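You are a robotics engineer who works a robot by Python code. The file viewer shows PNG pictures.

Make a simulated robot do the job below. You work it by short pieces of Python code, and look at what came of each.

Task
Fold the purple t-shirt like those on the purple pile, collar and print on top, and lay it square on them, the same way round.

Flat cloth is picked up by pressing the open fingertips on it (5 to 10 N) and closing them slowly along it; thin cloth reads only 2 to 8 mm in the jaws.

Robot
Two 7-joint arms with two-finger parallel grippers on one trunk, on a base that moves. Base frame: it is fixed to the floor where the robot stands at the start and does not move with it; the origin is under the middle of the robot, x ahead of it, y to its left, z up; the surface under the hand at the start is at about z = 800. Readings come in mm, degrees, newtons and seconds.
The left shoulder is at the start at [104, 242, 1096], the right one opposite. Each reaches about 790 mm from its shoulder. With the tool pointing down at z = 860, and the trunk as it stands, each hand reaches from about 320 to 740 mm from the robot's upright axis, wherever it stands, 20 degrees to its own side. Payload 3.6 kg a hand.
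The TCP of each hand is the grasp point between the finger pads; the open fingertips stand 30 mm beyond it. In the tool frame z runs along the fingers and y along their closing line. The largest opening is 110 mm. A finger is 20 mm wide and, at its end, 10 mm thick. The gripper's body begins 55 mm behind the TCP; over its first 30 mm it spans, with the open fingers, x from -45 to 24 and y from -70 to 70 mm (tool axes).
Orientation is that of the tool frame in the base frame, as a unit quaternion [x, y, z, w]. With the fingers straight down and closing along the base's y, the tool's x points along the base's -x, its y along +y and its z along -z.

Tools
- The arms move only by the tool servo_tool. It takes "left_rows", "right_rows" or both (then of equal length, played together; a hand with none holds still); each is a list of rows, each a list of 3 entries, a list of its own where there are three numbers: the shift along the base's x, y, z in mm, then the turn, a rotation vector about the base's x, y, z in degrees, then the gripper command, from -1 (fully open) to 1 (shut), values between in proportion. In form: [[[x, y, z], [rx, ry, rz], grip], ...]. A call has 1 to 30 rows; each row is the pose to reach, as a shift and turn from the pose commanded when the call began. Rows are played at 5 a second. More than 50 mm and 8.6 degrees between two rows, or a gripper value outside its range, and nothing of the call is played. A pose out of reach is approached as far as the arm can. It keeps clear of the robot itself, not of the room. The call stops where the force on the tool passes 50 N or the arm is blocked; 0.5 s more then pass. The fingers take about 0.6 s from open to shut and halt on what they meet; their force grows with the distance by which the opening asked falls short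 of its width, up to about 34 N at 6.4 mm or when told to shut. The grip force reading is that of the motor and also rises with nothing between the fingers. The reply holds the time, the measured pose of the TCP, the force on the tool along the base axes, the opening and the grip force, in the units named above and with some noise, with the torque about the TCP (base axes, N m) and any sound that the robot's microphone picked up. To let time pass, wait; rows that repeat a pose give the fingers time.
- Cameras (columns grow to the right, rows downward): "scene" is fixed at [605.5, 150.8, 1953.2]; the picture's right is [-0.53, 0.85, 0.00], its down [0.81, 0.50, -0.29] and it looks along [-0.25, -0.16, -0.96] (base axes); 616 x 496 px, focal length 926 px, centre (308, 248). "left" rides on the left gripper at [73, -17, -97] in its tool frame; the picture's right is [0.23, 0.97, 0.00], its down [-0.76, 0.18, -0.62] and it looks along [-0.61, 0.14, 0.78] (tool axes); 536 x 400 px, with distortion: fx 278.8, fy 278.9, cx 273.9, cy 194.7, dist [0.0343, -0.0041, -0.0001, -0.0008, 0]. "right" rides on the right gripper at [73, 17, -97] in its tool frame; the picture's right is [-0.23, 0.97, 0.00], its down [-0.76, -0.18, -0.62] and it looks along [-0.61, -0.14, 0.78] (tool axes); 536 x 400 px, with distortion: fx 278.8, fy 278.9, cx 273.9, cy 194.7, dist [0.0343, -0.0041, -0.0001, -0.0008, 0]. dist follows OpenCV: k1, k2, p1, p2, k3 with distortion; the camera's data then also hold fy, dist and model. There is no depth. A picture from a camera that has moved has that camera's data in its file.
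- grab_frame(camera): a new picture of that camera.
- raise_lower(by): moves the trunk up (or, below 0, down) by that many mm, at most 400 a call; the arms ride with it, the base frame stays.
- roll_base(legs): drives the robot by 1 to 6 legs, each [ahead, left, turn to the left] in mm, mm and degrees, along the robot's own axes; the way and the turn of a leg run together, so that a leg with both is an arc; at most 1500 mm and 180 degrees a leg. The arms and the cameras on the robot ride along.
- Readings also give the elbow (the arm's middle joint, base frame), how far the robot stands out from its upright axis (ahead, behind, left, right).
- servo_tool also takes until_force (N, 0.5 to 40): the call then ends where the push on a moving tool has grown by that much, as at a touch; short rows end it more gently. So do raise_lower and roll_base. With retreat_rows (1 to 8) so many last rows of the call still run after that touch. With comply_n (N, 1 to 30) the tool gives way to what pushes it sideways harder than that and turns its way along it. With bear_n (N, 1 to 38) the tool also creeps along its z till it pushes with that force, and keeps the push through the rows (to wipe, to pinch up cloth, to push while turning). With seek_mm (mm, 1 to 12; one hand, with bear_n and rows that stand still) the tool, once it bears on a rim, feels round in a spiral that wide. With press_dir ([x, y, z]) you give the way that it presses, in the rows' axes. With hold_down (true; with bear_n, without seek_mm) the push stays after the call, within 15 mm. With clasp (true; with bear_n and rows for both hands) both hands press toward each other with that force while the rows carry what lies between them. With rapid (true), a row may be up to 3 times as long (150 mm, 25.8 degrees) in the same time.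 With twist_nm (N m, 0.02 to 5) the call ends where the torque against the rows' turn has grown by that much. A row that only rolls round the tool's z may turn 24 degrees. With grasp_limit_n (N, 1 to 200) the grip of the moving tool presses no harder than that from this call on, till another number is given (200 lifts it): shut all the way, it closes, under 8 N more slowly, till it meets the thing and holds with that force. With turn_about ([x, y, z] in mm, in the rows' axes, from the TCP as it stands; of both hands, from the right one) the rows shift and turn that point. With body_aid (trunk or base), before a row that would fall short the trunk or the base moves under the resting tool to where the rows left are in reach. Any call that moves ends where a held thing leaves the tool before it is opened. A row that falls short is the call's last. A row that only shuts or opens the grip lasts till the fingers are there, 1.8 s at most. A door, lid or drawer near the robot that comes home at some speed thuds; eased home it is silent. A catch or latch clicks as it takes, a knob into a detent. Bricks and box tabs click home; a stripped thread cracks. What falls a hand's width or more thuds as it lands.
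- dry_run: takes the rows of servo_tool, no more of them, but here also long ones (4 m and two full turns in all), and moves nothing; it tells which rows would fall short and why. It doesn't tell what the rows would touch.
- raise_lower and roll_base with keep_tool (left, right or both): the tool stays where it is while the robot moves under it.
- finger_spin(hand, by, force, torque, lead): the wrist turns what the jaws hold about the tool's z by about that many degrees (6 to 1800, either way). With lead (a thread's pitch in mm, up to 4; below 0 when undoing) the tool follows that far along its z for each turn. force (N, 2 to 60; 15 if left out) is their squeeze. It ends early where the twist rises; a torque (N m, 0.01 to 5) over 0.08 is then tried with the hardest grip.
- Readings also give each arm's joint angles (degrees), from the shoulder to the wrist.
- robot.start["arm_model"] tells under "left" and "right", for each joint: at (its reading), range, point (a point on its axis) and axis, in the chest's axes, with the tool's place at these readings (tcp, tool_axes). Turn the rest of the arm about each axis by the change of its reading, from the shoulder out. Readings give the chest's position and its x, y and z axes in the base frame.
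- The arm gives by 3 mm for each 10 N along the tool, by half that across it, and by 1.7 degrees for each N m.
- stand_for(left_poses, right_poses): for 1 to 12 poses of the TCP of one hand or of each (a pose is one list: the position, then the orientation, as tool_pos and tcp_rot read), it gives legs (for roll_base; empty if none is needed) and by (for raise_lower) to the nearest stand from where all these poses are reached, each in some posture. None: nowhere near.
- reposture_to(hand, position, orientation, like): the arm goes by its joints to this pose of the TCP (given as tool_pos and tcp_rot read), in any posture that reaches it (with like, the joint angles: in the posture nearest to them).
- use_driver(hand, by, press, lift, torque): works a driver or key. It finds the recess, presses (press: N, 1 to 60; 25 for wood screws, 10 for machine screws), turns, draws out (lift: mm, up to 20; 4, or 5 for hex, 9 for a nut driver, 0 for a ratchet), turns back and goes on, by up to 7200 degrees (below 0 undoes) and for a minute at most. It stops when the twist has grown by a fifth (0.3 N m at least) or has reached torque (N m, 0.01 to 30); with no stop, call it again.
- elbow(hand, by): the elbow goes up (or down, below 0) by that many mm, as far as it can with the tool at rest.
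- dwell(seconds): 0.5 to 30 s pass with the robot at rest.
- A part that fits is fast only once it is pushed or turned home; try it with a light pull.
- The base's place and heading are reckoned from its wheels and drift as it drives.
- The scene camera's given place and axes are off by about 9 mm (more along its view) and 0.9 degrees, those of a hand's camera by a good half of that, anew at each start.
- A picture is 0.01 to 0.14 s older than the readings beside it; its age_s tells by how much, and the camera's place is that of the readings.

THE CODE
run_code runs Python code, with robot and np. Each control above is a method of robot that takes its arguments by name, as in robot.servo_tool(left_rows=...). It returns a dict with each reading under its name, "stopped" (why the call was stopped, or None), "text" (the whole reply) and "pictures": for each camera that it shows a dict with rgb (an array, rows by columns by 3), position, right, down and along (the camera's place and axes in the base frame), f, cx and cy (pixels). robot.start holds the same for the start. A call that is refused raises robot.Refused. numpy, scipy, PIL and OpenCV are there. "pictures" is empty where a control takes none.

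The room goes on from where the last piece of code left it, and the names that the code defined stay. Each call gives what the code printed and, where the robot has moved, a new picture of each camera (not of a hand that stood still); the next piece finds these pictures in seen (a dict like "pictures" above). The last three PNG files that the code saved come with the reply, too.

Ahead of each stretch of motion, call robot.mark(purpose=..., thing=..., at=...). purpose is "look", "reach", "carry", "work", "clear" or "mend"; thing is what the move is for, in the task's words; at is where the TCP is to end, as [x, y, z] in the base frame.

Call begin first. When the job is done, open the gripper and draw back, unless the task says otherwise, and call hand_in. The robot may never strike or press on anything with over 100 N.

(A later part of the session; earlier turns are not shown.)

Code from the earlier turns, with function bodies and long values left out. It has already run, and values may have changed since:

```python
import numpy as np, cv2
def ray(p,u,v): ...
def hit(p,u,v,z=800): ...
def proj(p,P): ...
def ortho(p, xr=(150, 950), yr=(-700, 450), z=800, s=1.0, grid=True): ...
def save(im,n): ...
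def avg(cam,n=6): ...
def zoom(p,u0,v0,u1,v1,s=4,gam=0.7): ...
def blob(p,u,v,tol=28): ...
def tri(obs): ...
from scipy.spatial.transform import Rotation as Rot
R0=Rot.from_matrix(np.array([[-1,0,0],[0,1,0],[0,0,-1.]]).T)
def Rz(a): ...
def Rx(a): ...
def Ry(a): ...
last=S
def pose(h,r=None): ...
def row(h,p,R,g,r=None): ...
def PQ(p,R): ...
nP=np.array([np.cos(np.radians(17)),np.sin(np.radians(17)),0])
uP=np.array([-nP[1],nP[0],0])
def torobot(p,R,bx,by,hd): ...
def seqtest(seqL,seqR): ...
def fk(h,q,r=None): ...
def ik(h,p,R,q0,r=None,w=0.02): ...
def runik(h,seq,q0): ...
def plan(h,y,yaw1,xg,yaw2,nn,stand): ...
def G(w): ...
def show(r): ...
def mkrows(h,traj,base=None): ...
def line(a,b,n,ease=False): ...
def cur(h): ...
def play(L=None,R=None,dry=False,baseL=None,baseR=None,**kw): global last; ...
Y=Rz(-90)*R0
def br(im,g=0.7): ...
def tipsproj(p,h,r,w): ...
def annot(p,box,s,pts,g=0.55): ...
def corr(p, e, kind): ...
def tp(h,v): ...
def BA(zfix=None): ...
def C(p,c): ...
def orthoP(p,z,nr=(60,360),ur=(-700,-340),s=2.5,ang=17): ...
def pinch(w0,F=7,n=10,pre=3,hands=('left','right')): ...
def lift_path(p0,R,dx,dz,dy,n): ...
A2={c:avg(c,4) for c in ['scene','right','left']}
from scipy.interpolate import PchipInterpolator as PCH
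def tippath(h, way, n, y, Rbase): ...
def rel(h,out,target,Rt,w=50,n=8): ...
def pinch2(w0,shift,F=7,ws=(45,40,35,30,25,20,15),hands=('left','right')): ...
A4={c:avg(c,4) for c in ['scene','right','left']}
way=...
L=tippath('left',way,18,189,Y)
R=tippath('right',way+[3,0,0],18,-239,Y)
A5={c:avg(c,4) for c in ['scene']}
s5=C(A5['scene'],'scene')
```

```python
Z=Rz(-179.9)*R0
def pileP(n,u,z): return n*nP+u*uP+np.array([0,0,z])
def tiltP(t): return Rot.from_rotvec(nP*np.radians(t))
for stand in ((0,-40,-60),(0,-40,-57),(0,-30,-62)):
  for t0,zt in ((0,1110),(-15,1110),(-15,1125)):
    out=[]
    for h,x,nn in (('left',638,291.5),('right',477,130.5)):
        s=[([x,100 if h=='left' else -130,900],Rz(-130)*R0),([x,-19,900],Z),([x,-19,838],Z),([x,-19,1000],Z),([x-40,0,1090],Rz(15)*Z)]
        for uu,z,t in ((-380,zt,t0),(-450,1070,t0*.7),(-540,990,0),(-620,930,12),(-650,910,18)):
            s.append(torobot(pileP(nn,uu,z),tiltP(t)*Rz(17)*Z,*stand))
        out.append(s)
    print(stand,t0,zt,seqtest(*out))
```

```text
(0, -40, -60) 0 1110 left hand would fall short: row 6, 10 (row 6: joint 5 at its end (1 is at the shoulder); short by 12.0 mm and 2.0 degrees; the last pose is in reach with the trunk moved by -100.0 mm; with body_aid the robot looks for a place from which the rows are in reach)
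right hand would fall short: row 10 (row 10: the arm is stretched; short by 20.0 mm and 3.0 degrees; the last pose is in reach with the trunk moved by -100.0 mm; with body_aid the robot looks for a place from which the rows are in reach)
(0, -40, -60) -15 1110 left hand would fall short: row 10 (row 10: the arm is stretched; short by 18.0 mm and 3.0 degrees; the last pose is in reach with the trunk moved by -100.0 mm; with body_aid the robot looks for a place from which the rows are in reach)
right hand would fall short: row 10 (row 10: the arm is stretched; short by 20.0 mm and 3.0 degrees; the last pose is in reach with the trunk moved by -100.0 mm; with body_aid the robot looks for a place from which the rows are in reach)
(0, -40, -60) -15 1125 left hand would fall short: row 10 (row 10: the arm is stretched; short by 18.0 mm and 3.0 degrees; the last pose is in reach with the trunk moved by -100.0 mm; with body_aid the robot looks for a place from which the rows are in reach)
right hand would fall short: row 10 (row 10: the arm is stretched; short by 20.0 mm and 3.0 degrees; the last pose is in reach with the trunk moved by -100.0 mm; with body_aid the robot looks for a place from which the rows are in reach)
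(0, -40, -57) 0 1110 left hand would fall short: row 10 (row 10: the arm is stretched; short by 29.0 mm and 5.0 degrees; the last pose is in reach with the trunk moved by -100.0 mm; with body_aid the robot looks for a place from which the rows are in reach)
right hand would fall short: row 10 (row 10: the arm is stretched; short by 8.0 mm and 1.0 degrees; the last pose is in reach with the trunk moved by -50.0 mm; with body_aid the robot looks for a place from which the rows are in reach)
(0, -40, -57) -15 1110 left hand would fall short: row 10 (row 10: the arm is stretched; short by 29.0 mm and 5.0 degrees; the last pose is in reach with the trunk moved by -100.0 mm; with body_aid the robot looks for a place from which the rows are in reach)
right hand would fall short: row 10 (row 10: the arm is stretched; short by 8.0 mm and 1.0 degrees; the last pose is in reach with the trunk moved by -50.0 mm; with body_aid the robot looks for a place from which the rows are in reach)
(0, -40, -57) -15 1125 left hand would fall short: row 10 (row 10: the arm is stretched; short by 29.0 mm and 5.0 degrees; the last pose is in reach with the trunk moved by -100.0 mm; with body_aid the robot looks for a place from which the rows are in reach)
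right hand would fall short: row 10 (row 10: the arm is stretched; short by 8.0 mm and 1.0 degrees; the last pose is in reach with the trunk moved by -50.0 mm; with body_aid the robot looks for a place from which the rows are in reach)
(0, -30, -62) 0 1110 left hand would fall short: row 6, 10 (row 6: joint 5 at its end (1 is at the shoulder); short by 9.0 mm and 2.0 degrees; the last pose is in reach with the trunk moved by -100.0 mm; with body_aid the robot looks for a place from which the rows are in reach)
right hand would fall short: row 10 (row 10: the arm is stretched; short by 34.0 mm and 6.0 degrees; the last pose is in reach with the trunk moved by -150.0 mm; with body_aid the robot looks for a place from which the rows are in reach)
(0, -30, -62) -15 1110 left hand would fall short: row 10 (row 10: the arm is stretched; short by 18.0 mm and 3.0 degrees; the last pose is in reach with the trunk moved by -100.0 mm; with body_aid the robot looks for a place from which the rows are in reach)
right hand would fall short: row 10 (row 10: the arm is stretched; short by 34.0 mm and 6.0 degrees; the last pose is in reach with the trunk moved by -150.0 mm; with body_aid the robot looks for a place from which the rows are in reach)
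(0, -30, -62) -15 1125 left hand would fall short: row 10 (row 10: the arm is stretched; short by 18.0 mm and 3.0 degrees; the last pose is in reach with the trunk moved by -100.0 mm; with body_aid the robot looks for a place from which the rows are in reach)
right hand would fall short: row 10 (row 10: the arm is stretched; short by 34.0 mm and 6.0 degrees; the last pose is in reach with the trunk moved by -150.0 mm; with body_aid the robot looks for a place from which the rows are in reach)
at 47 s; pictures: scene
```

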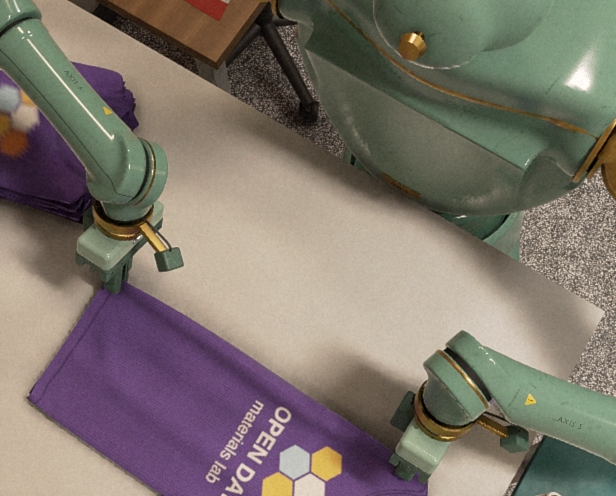

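```python
def rel2(h,out,w):
    p,R=pose(h); out=np.array(out,float)
    a=(p+out*4+[0,0,1],R,G(18)); b=(p+out*8+[0,0,6],R,G(30)); c=(p+out*12+[0,0,25],R,G(40)); d=(p+out*8+[0,0,55],R,G(w))
    return [a,b,b,c,d]
L=rel2('left',[-1,0,0],50); R=rel2('right',[-1,0,0],50)
L2=line(L[-1],([638,-19,905],Z,G(60)),14,True); R2=line(R[-1],([477,-19,905],Z,G(60)),14,True)
# left hand leads outward so that the hands stay apart
L2=[(p+np.array([30*np.sin(np.pi*(i+1)/14),0,0]),Q,g) for i,(p,Q,g) in enumerate(L2)]
if 'every' in play(L+L2,R+R2,dry=True):
    robot.mark(purpose='clear',thing='purple t-shirt: let go of the near fold',at=list(map(float,L[-1][0])))
    r=play(L,R)
    robot.mark(purpose='reach',thing='purple t-shirt, both edges at the halfway line',at=[638,-19,840])
    r=play(L2,R2)
```

```text
every row is in reach
left [454.2 188.9 898.5] z-axis [ 0.42   0.002 -0.908] x-axis [0. 1. 0.] F [0.0, 0.5, -0.1] w 50.2 ff 0.1 q [  74.   49.  -63.  137.   99. -127.   31.]
right [ 458.  -238.6  901.5] z-axis [ 0.415 -0.001 -0.91 ] x-axis [0. 1. 0.] F [-0.1, 0.4, -0.2] w 50.2 ff 0.1 q [ 110.   63. -102.  137. -145.   93.  -39.]
stopped None t 48.0 chest [85.0, -0.1, 1101.6]
left [639.1 -18.7 904.9] z-axis [-0.006 -0.    -1.   ] x-axis [ 1.    0.01 -0.01] F [0.2, -0.3, 0.0] w 59.2 ff 0.0 q [  94.  -15.  -53.   29.   95. -124.  -98.]
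right [477.1 -19.1 905.2] z-axis [-0.002 -0.004 -1.   ] x-axis [ 1.    0.01 -0.  ] F [-0.1, 0.1, -0.1] w 59.2 ff 0.1 q [  96.   16.  -81.   99. -138.  121.   41.]
stopped None t 51.3 chest [85.7, -0.3, 1100.6]
at 51 s; pictures: scene, right, left
```

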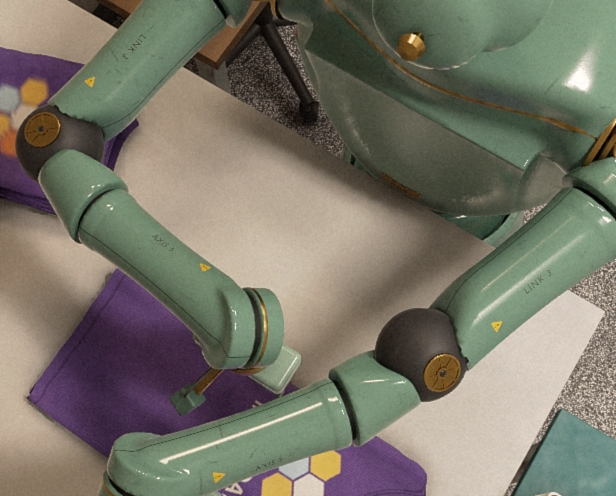

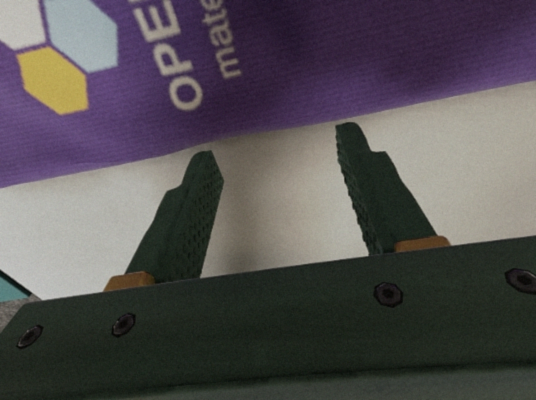

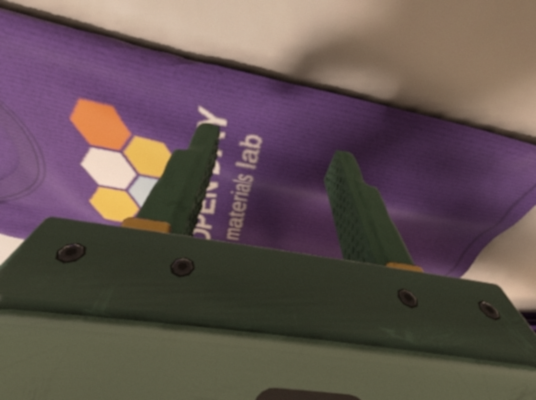

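```python
A6={c:avg(c,4) for c in ['scene','right','left']}; r6=last
save(br(ortho(C(A6['left'],'left'),(400,720),(-330,280),z=818,s=2),0.6),'o_left.png')
save(br(ortho(C(A6['right'],'right'),(400,720),(-330,280),z=818,s=2),0.6),'o_right.png')
save(br(ortho(C(A6['scene'],'scene'),(400,720),(-330,280),z=815,s=2),0.6),'o_scene.png')
```

```text
at 51 s; pictures: o_left.png, o_right.png, o_scene.png
```

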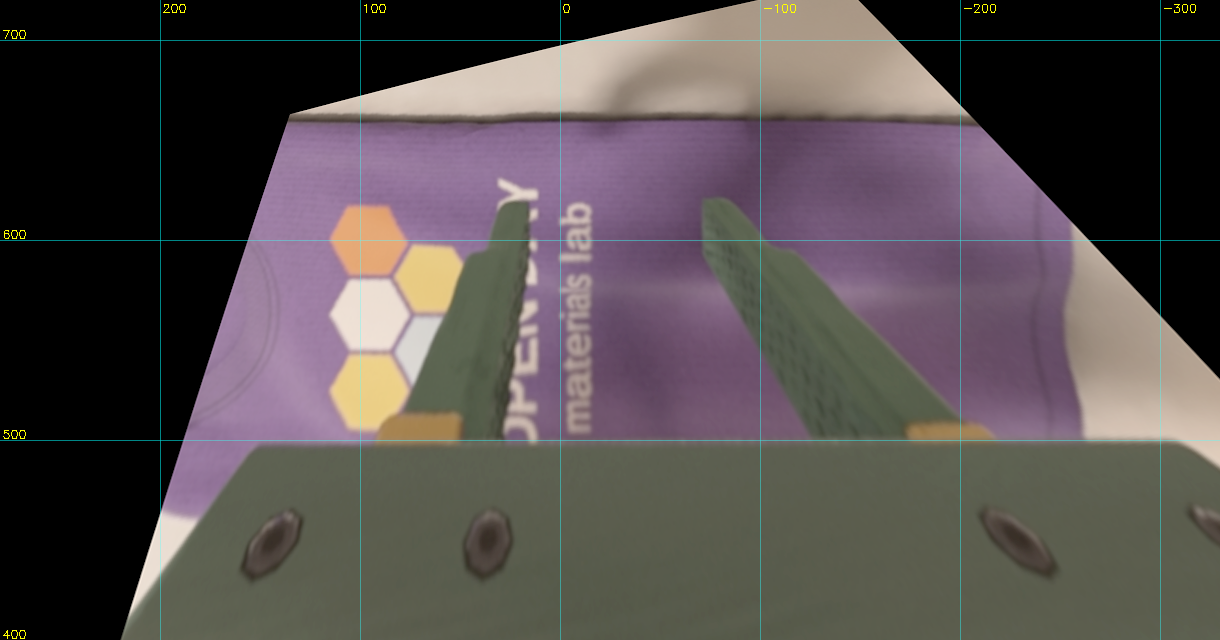

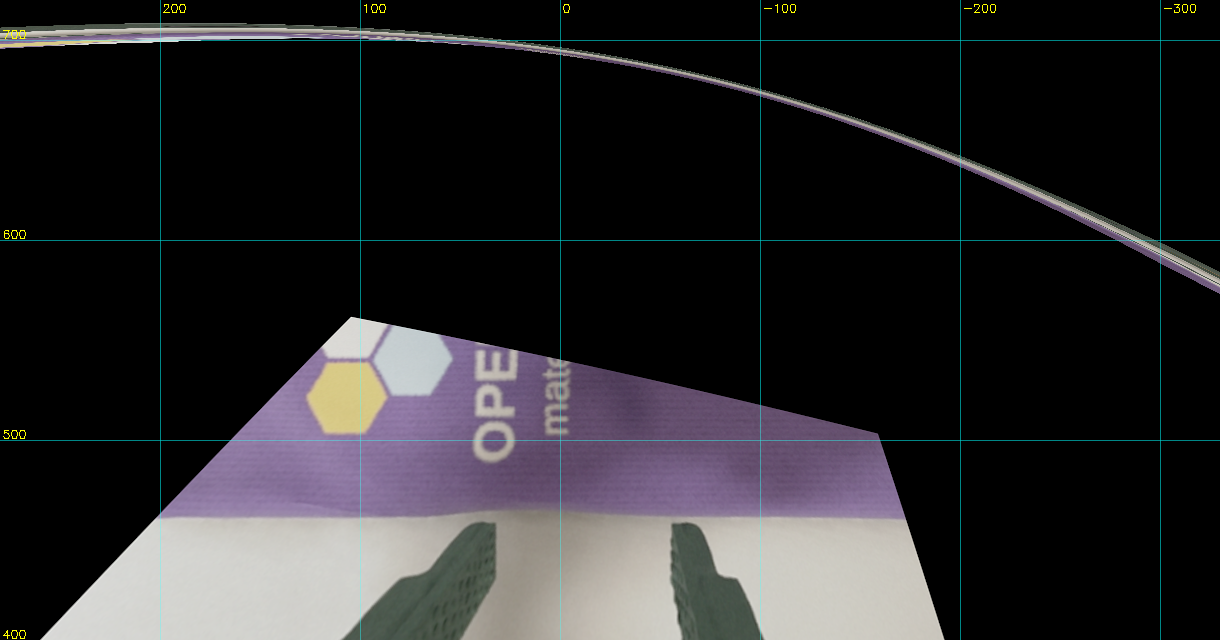

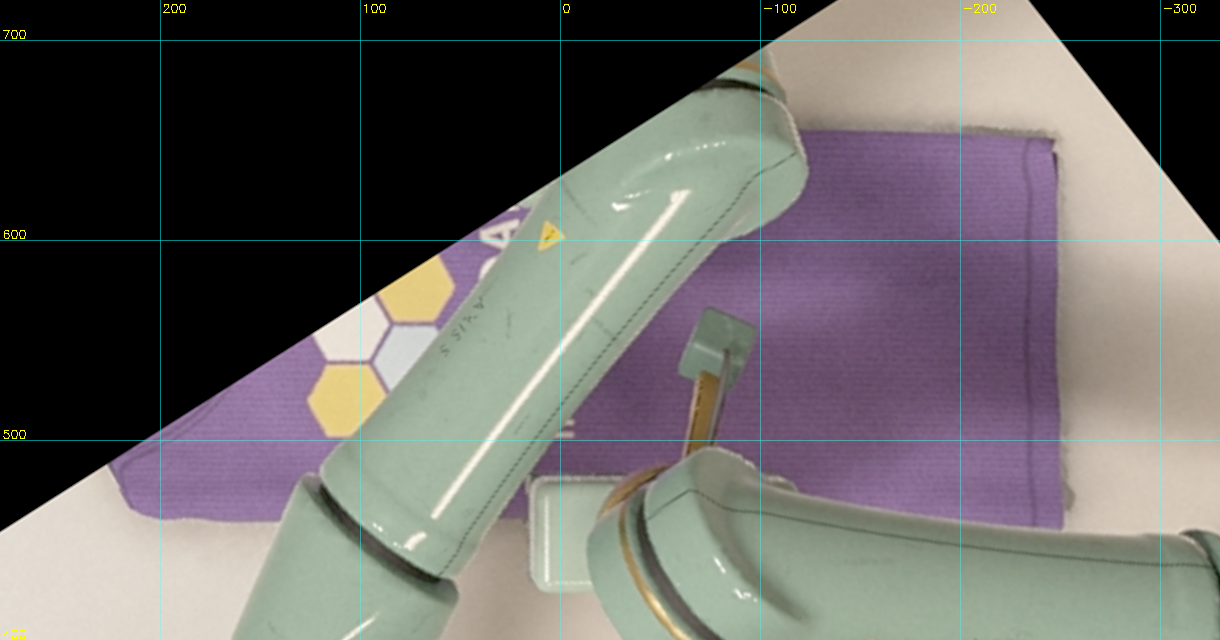

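```python
L=line(cur('left'),([639,-26,846],Z,G(60)),5,True)
R=line(cur('right'),([479,-17,848],Z,G(60)),5,True)
if 'every' in play(L+[([639,-26,832],Z,G(60))],R+[([479,-17,834],Z,G(60))],dry=True):
    robot.mark(purpose='reach',thing='purple t-shirt, both edges at the halfway line',at=[639,-26,837])
    r=play(L,R)
    r=play([cur('left')]*7,[cur('right')]*7,bear_n=8)
```

```text
every row is in reach
left [638.6 -25.7 846.2] z-axis [ 0.006 -0.004 -1.   ] x-axis [1.   0.   0.01] F [-0.2, 0.0, 0.2] w 59.2 ff 0.1 q [  90.  -17.  -56.   25.   87. -113. -106.]
right [479.1 -16.9 847.3] z-axis [-0.004 -0.004 -1.   ] x-axis [ 1.    0.01 -0.  ] F [0.2, 0.0, 0.4] w 59.2 ff 0.1 q [  90.   15.  -84.   97. -141.  115.   42.]
stopped None t 52.8 chest [85.7, -0.4, 1100.6]
left [638.8 -26.1 836.7] z-axis [ 0.008 -0.006 -1.   ] x-axis [1.   0.   0.01] F [-1.5, 0.1, 8.1] w 59.2 ff 0.0 q [  90.  -18.  -56.   21.   85. -109. -110.]
right [478.7 -17.  837.9] z-axis [ 0.    -0.004 -1.   ] x-axis [ 1.  0. -0.] F [0.9, 0.0, 5.9] w 58.9 ff 0.1 q [  89.   15.  -85.   97. -142.  114.   43.]
stopped None t 54.7 chest [84.3, 0.1, 1100.9]
at 55 s; pictures: scene, right, left
```

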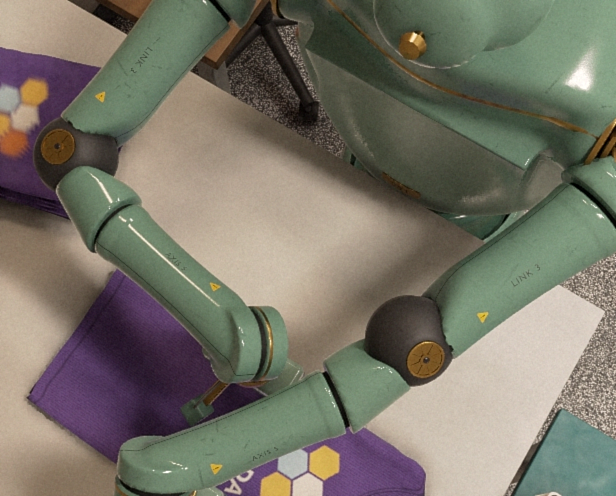

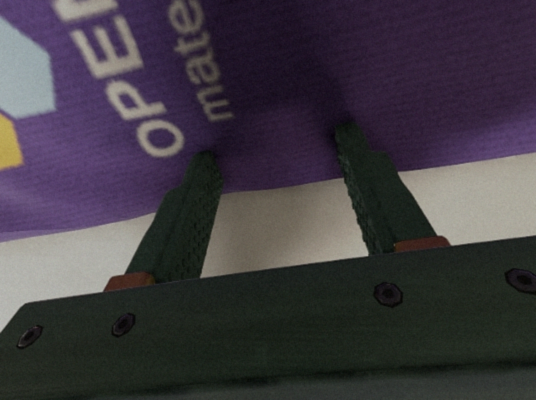

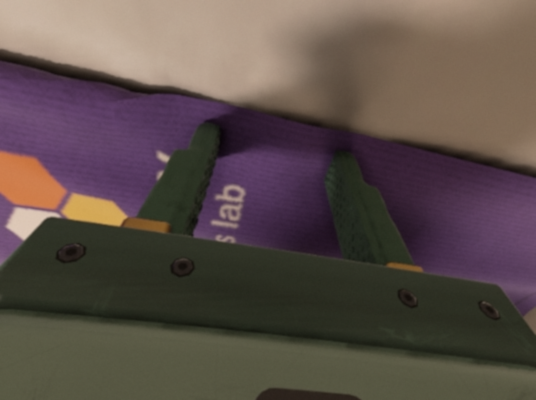

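```python
robot.mark(purpose='work',thing='purple t-shirt: pinch the halfway line',at=[639,-26,837])
T={}
for h in ('left','right'):
    p,R_=pose(h)
    T[h]=[(p,R_,G(60))]*2+[(p,R_,G(w)) for w in (55,50,45,40,35,30,25,20,15)]+[(p,R_,1.0)]*3
r=play(T['left'],T['right'],bear_n=8)
```

```text
left [638.4 -26.8 836.7] z-axis [ 0.006 -0.002 -1.   ] x-axis [ 1.   -0.    0.01] F [0.2, -1.0, 6.1] w 7.7 ff 12.5 q [  90.  -18.  -56.   20.   85. -109. -110.]
right [478.6 -16.6 837.6] z-axis [ 0.002 -0.006 -1.   ] x-axis [1. 0. 0.] F [-0.1, -0.6, 8.9] w 9.0 ff 17.0 q [  89.   15.  -85.   97. -142.  114.   43.]
stopped None t 62.7 chest [84.2, -0.1, 1100.9]
at 63 s; pictures: scene, right, left
```

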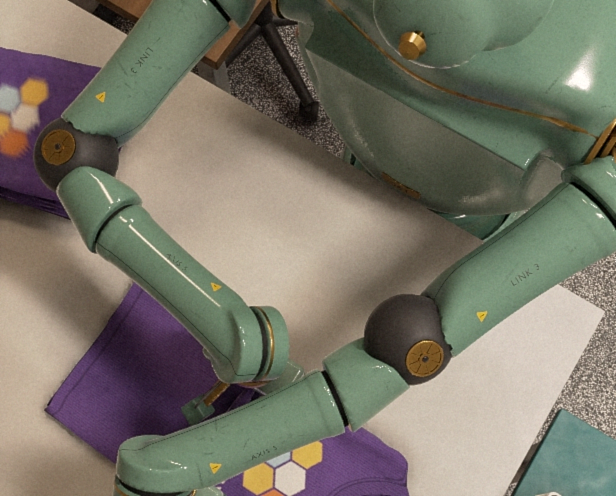

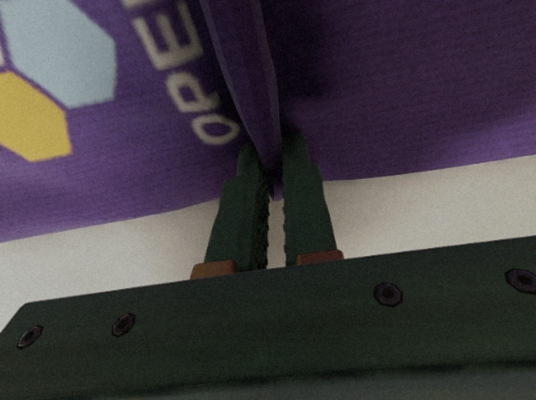

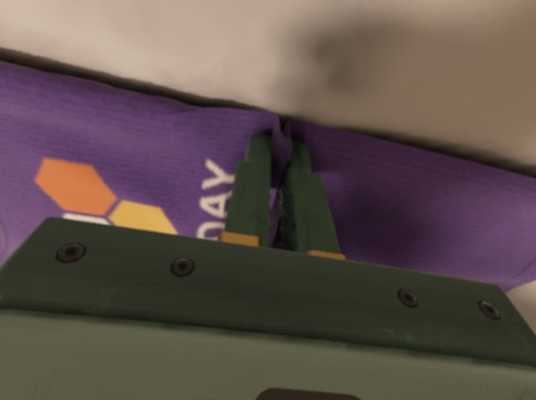

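```python
pl,_=pose('left'); pr,_=pose('right')
def lp(p0,d,n):
    out=[]
    for i in range(1,n+1):
        t=i/n; t=0.6*t+0.4*(t*t*(3-2*t))
        out.append((p0+np.array([d[0]*t**2.2,d[1]*t,d[2]*t]),Z,1.0))
    return out
L=lp(pl,[-45,3,256],20); R=lp(pr,[-46,0,257],20)
if 'every' in play(L,R,dry=True):
    robot.mark(purpose='work',thing='purple t-shirt: lift at the halfway line to fold it in half',at=list(map(float,L[-1][0])))
    r=play(L,R)
```

```text
every row is in reach
left [ 593.5  -23.  1089.3] z-axis [-0.006  0.004 -1.   ] x-axis [ 1.    0.   -0.01] F [0.0, 0.2, 0.1] w 7.7 ff 12.7 q [ 116.  -10.  -66.   38.  142. -149.  -70.]
right [ 433.2  -16.4 1091.3] z-axis [-0.004  0.002 -1.   ] x-axis [ 1.  0. -0.] F [0.0, -0.2, -0.2] w 8.6 ff 16.3 q [ 119.   14.  -74.   98. -123.  137.   38.]
stopped None t 67.2 chest [85.8, 0.2, 1099.9]
at 67 s; pictures: scene, right, left
```

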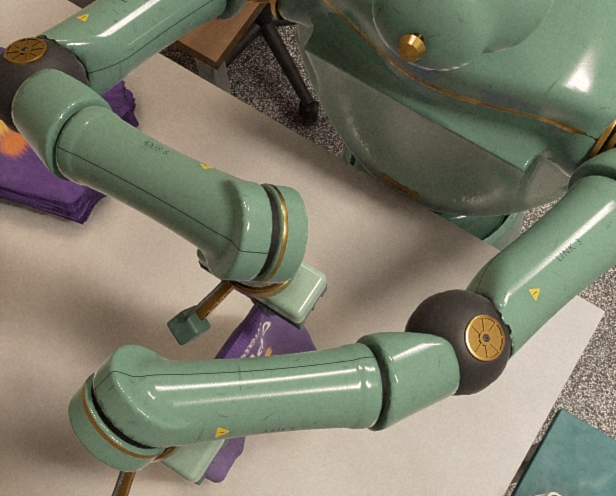

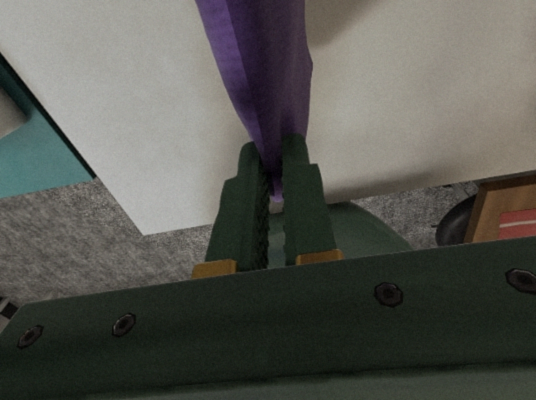

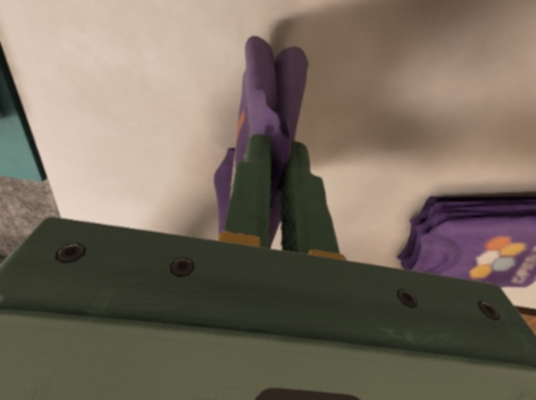

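```python
A7={c:avg(c,4) for c in ['scene','right','left']}; r7=last
save(zoom(A7['left'],170,10,370,260,4,0.55),'z1.png')
save(zoom(A7['left'],380,170,536,310,6,0.55),'z2.png')
save(zoom(A7['right'],290,150,536,290,4,0.5),'z3.png')
stand=(5,-45,-59)
def pair(s,ztop=1112,t0=-12):
    # s 0..1: from here to the pose that the base's turn will bring to the pile's collar end
    pl,_=pose('left',r7); pr,_=pose('right',r7)
    c0=(pl+pr)/2; c1,R1=torobot(pileP(211,-375,ztop),Rz(17),*stand)
    a=(17-stand[2])*s; c=c0+(c1-c0)*s
    d0=(pl-pr)/2; d=Rz(a).apply(d0*(1-s)+np.array([78.5,0,0])*s)
    Q=Rz(a)*Rx(t0*s)*Z
    return (c+d,Q,1.0),(c-d,Q,1.0)
ss=[0.6*t+0.4*(t*t*(3-2*t)) for t in np.arange(1,19)/18]
L=[pair(s)[0] for s in ss]; R=[pair(s)[1] for s in ss]
print(L[-1][0],R[-1][0])
wayP=[(-375,1112,-12),(-450,1070,-9),(-540,990,0),(-620,930,8),(-648,910,10)]
L3=[(*torobot(pileP(289.5,u,z),tiltP(t)*Rz(17)*Z,*stand),1.) for u,z,t in wayP]
R3=[(*torobot(pileP(132.5,u,z),tiltP(t)*Rz(17)*Z,*stand),1.) for u,z,t in wayP]
play(L+L3,R+R3,dry=True)
```

```text
[ 392.74956722  209.07077877 1112.        ] [ 354.76782961   56.73434975 1112.        ]
every row is in reach
at 68 s; pictures: scene, z1.png, z2.png, z3.png
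```

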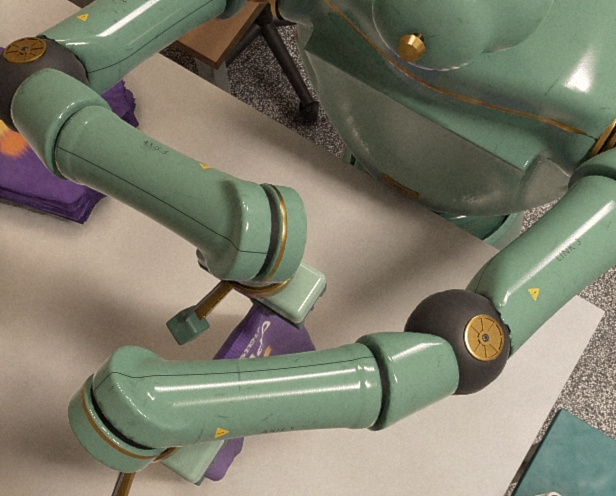

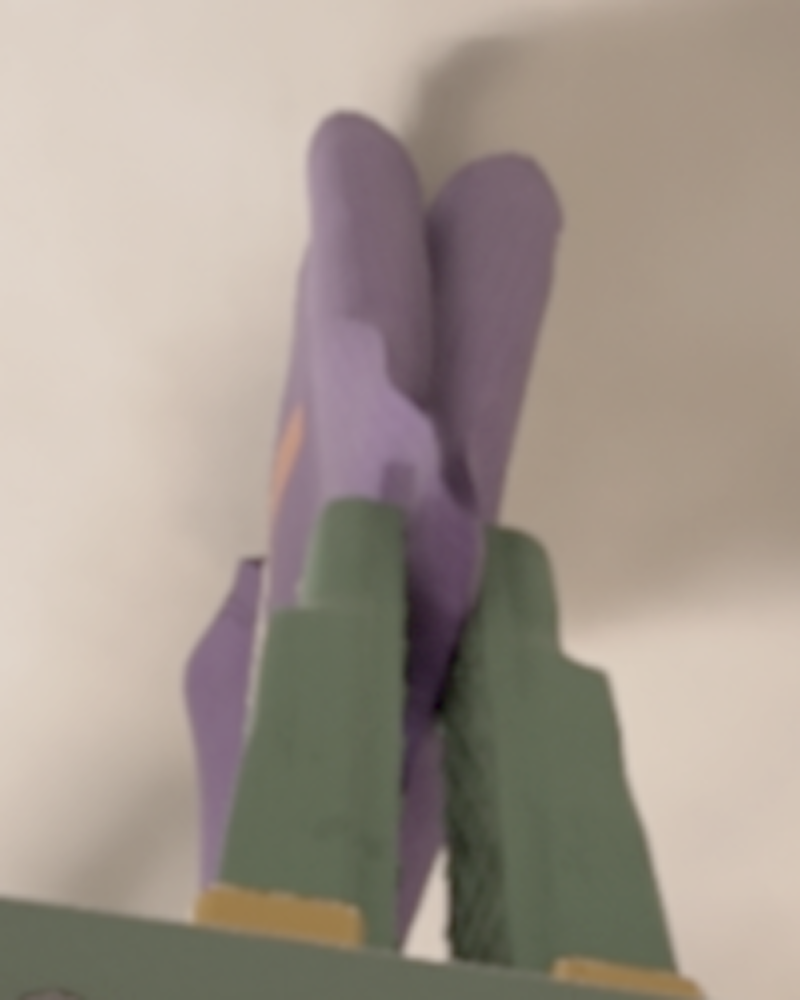

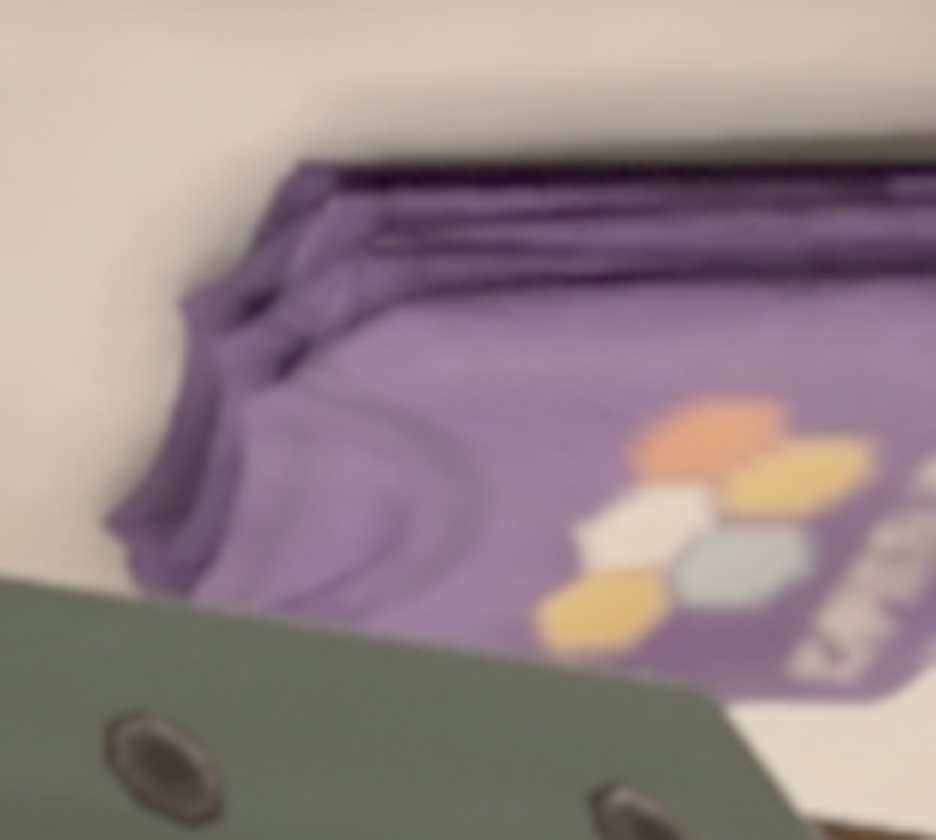

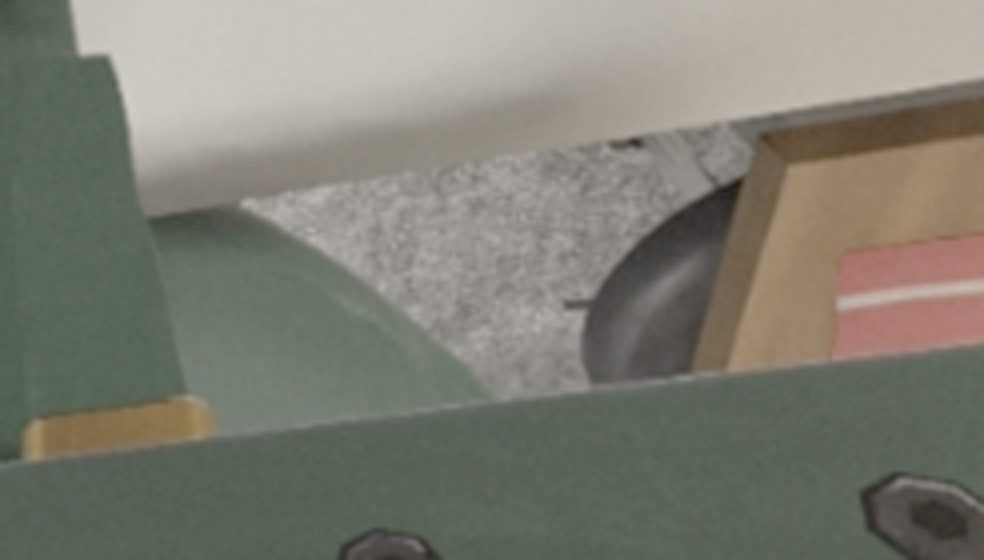

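```python
robot.mark(purpose='carry',thing='folded purple t-shirt to the purple pile',at=list(map(float,L[-1][0])))
r=play(L,R)
```

```text
left [ 392.8  209.5 1111.8] z-axis [ 0.21  -0.045 -0.977] x-axis [0.24 0.97 0.01] F [0.3, 0.1, -0.3] w 7.4 ff 11.5 q [ 140.   55.  -87.  127.  157. -120.   12.]
right [ 355.2   56.7 1112.5] z-axis [ 0.2   -0.048 -0.979] x-axis [0.24 0.97 0.  ] F [0.0, 0.2, -0.5] w 8.3 ff 15.9 q [ 132.    0.  -76.  102. -116.  129.  -17.]
stopped None t 72.3 chest [85.5, 0.3, 1099.8]
at 72 s; pictures: scene, right, left
```

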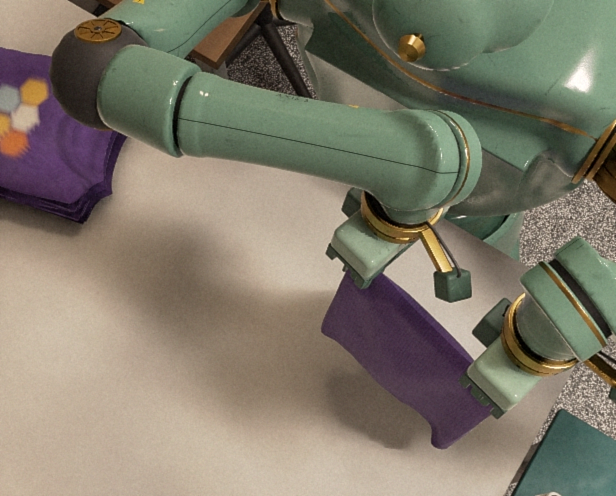

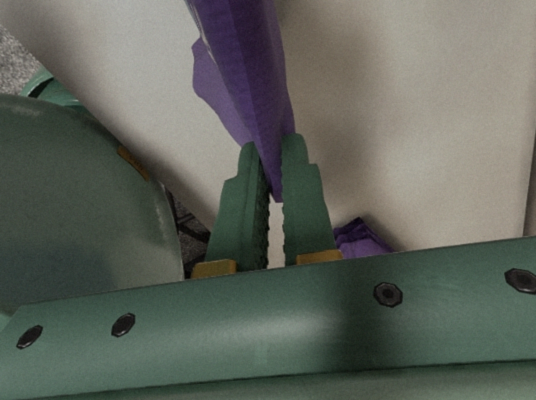

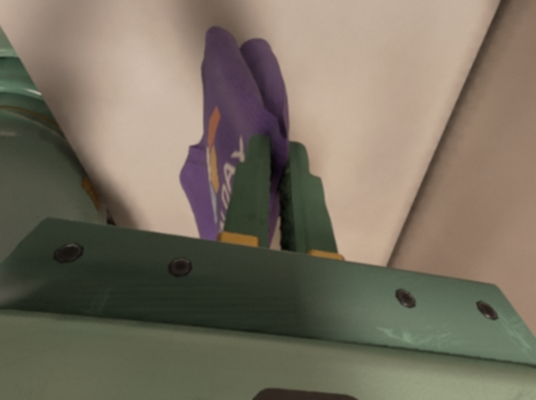

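```python
robot.mark(purpose='carry',thing='folded purple t-shirt to the purple pile',at=list(map(float,pileP(289.5,-375,1112))))
r=robot.roll_base(legs=[[0,0,-59],[40,-21,0]]); last=r; show(r); print(r['text'])
```

```text
left [ 399.8 -249.7 1111.3] z-axis [ 0.08  -0.196 -0.977] x-axis [0.93 0.35 0.01] F [0.1, -0.1, -0.2] w 7.4 ff 11.3 q [ 140.   55.  -87.  127.  157. -120.   12.]
right [ 252.2 -305.  1111.9] z-axis [ 0.073 -0.191 -0.979] x-axis [0.94 0.35 0.  ] F [-0.1, 0.1, -0.6] w 8.3 ff 15.3 q [ 132.    0.  -76.  102. -116.  129.  -17.]
stopped None t 76.5 chest [53.4, -114.8, 1099.7]
time_s: 76.5
left_tool_pos: [399.8, -249.7, 1111.3]
left_tcp_rot: [0.978, 0.179, 0.022, 0.104]
left_contact_force: [0.1, -0.1, -0.2]
left_moment: [0.01, 0.01, 0.04]
left_gripper_width: 7.4
left_finger_force: 11.3
left_joint angles: [140.0, 55.3, -86.7, 126.9, 157.1, -120.2, 11.9]
left_elbow: [552.0, 10.0, 1215.9]
right_tool_pos: [252.2, -305.0, 1111.9]
right_tcp_rot: [0.979, 0.175, 0.019, 0.101]
right_contact_force: [-0.1, 0.1, -0.6]
right_moment: [-0.03, -0.01, 0.04]
right_gripper_width: 8.3
right_finger_force: 15.3
right_joint angles: [131.9, 0.0, -75.7, 101.6, -116.0, 128.9, -16.9]
right_elbow: [41.0, -475.1, 1250.2]
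trunk travel left (down, up): [-213.0, 550.0]
robot x, y, heading: [4.7, -43.4, -55.7]
stands out: [450.0, 320.0, 550.0, 300.0]
chest position: [53.4, -114.8, 1099.7]
chest axes: [[0.55, -0.8008, -0.2371], [0.8244, 0.5661, 0.0001], [0.1341, -0.1955, 0.9715]]
at 77 s; pictures: scene, right, left
```

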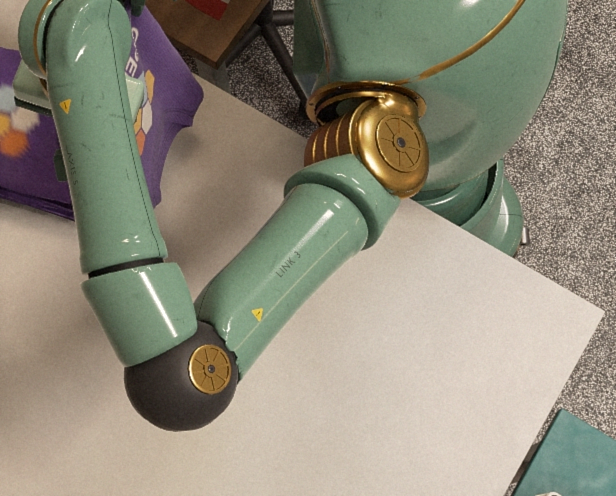

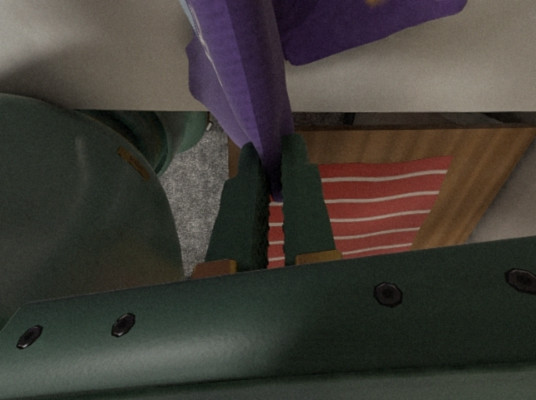

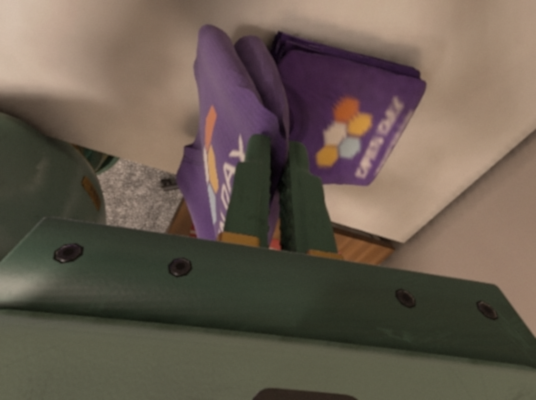

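```python
A8={c:avg(c,5) for c in ['scene','right','left']}; r8=last
save(orthoP(C(A8['left'],'left'),855,nr=(40,380),ur=(-720,-300)),'z1.png')
save(orthoP(C(A8['right'],'right'),855,nr=(-100,240),ur=(-720,-300)),'z2.png')
save(zoom(A8['scene'],0,0,260,240,4,0.6),'z3.png')
for h in ('left','right'):
    p,R_=pose(h); t=p+R_.apply([0,0,30]); print(h,'tip n,u',(t@nP).round(1),(t@uP).round(1),t[2].round(1))
rc=C(A8['right'],'right'); print('table edge now',hit(rc,100,110,805).round(),hit(rc,520,112,805).round())
s4=C(A4['scene'],'scene'); print('table edge scene',hit(s4,120,31,805).round(),hit(s4,270,114,805).round())
```

```text
left tip n,u 309.9 -362.0 1082.0
right tip n,u 152.4 -371.5 1082.5
table edge now [ 171. -144.  805.] [ 204. -813.  805.]
table edge scene [ 169. -456.  805.] [ 164. -206.  805.]
at 78 s; pictures: z1.png, z2.png, z3.png
```

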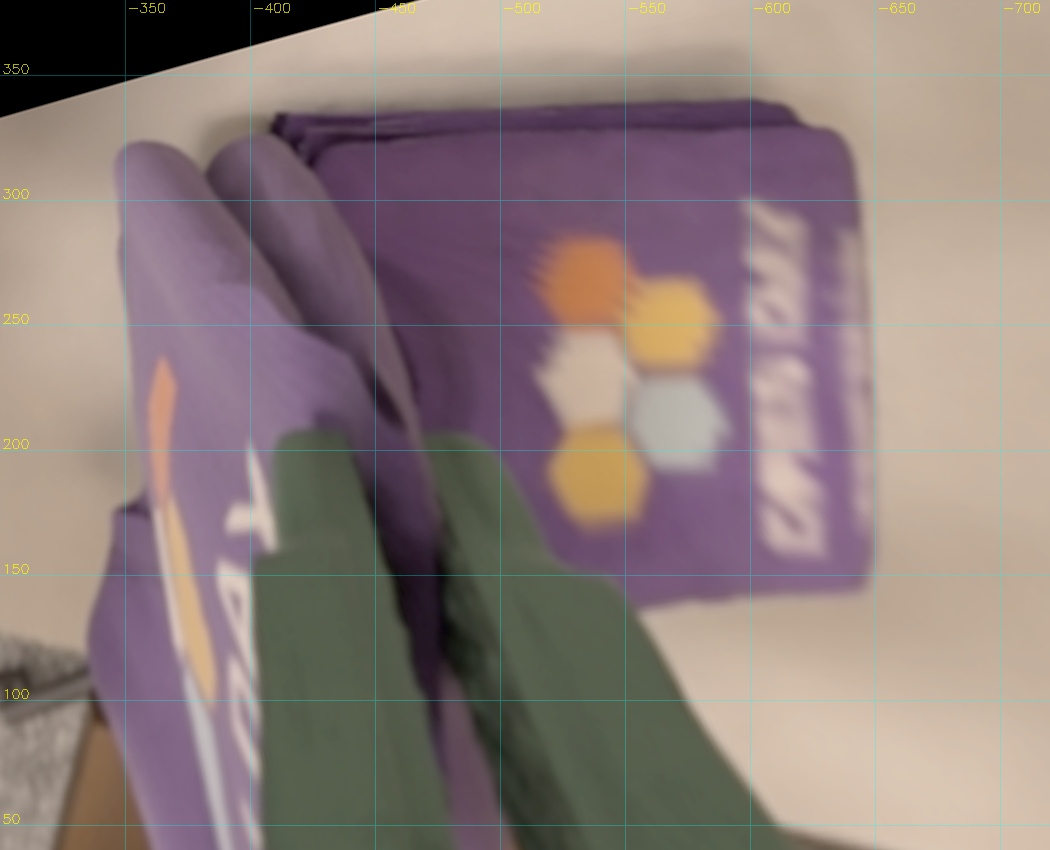

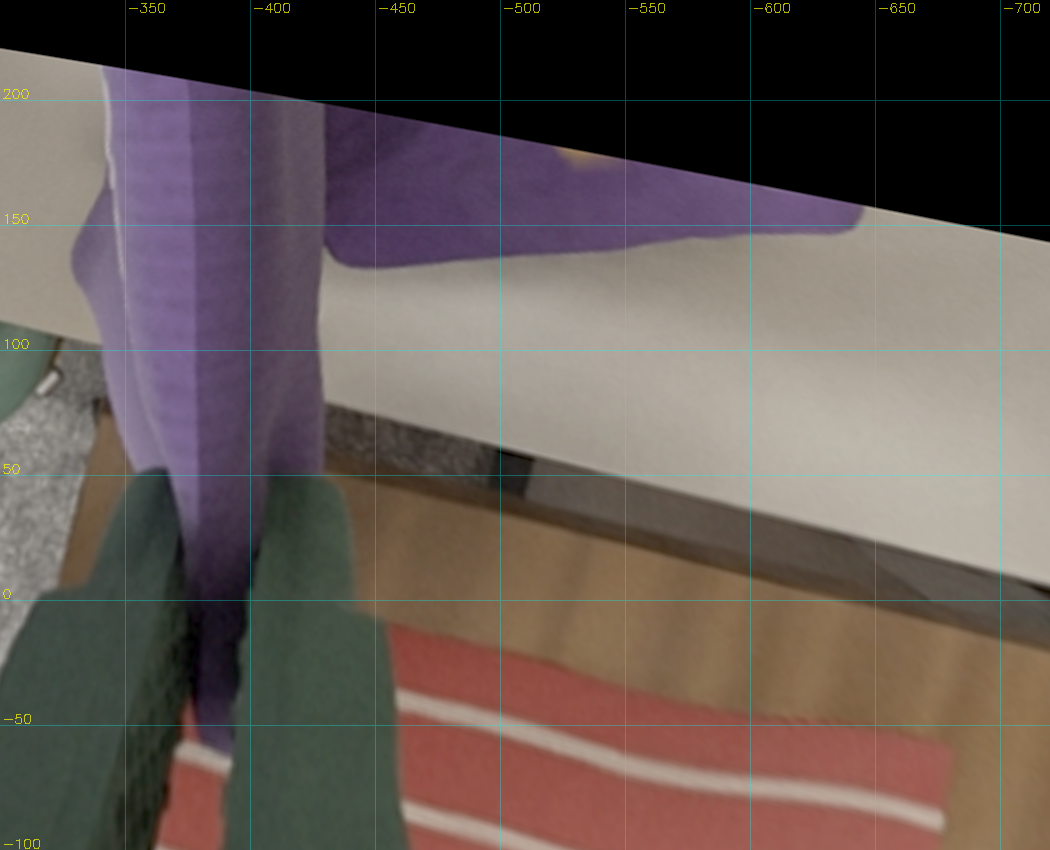

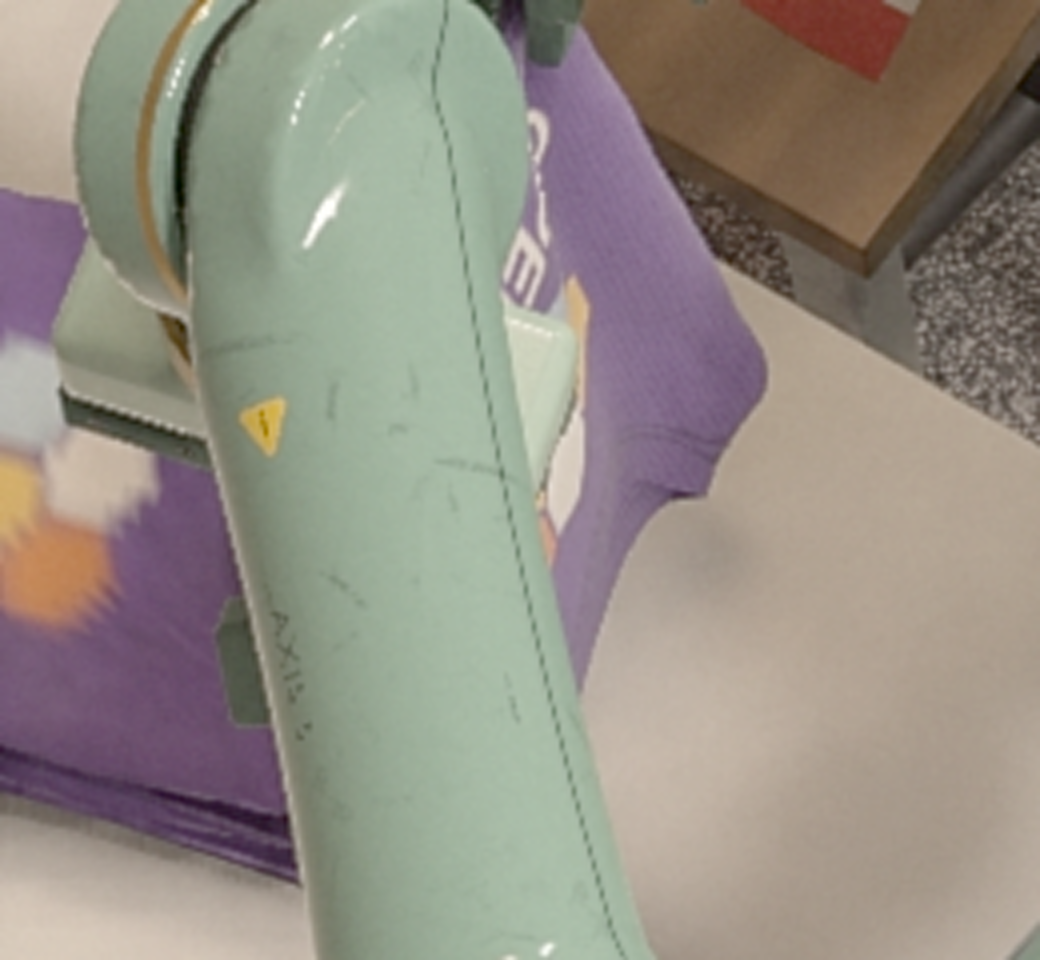

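```python
ANG=19.9
nQ=np.array([np.cos(np.radians(ANG)),np.sin(np.radians(ANG)),0]); uQ=np.array([-nQ[1],nQ[0],0])
save(orthoP(C(A8['left'],'left'),855,nr=(40,380),ur=(-720,-300),ang=ANG),'z1.png')
pe=238*nP-647*uP; print('fold end',pe@nQ,pe@uQ,'hex',(229*nP-536*uP)@nQ,(229*nP-536*uP)@uQ)
tip={}
for h in ('left','right'):
    p,R_=pose(h); t=p+R_.apply([0,0,30]); tip[h]=t; print(h,'tip n,u',(t@nQ).round(1),(t@uQ).round(1),t[2].round(1))
def laypath(h,way,n,n0,n1,uf):
    way=np.array(way,float); d=np.r_[0,np.cumsum(np.hypot(*np.diff(way[:,:2],axis=0).T))]
    f=PCH(d,way); out=[]
    for s in np.linspace(0,d[-1],n+1)[1:]:
        du,hh,t=f(s); R=Rot.from_rotvec(nQ*np.radians(t))*Rz(ANG)*Z
        nn=n0+(n1-n0)*min(1,3*s/d[-1])
        out.append((nn*nQ+(uf+du)*uQ+[0,0,855+hh]-R.apply([0,0,30]),R,1.0))
    return out
uf=pe@uQ+22; nc=pe@nQ
for tf in (4,7,10,13):
    du0=(tip['left']+tip['right'])@uQ/2-uf
    way=[(du0,227,-12),(du0-8,212,-7),(228,192,-3),(185,155,0),(130,106,tf*.3),(70,56,tf*.6),(25,25,tf*.9),(0,16,tf)]
    L=laypath('left',way,24,tip['left']@nQ,nc+78.5,uf); R=laypath('right',way,24,tip['right']@nQ,nc-79.5,uf)
    print(tf,du0); play(L,R,dry=True)
```

```text
fold end 204.96157478020282 -658.2125438364262 hex 201.58891691406035 -546.8993587282911
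left tip n,u 291.2 -377.2 1082.0
right tip n,u 133.4 -378.8 1082.5
4 258.22445072400745
every row is in reach
7 258.22445072400745
every row is in reach
10 258.22445072400745
every row is in reach
13 258.22445072400745
every row is in reach
at 78 s; pictures: scene, z1.png
```

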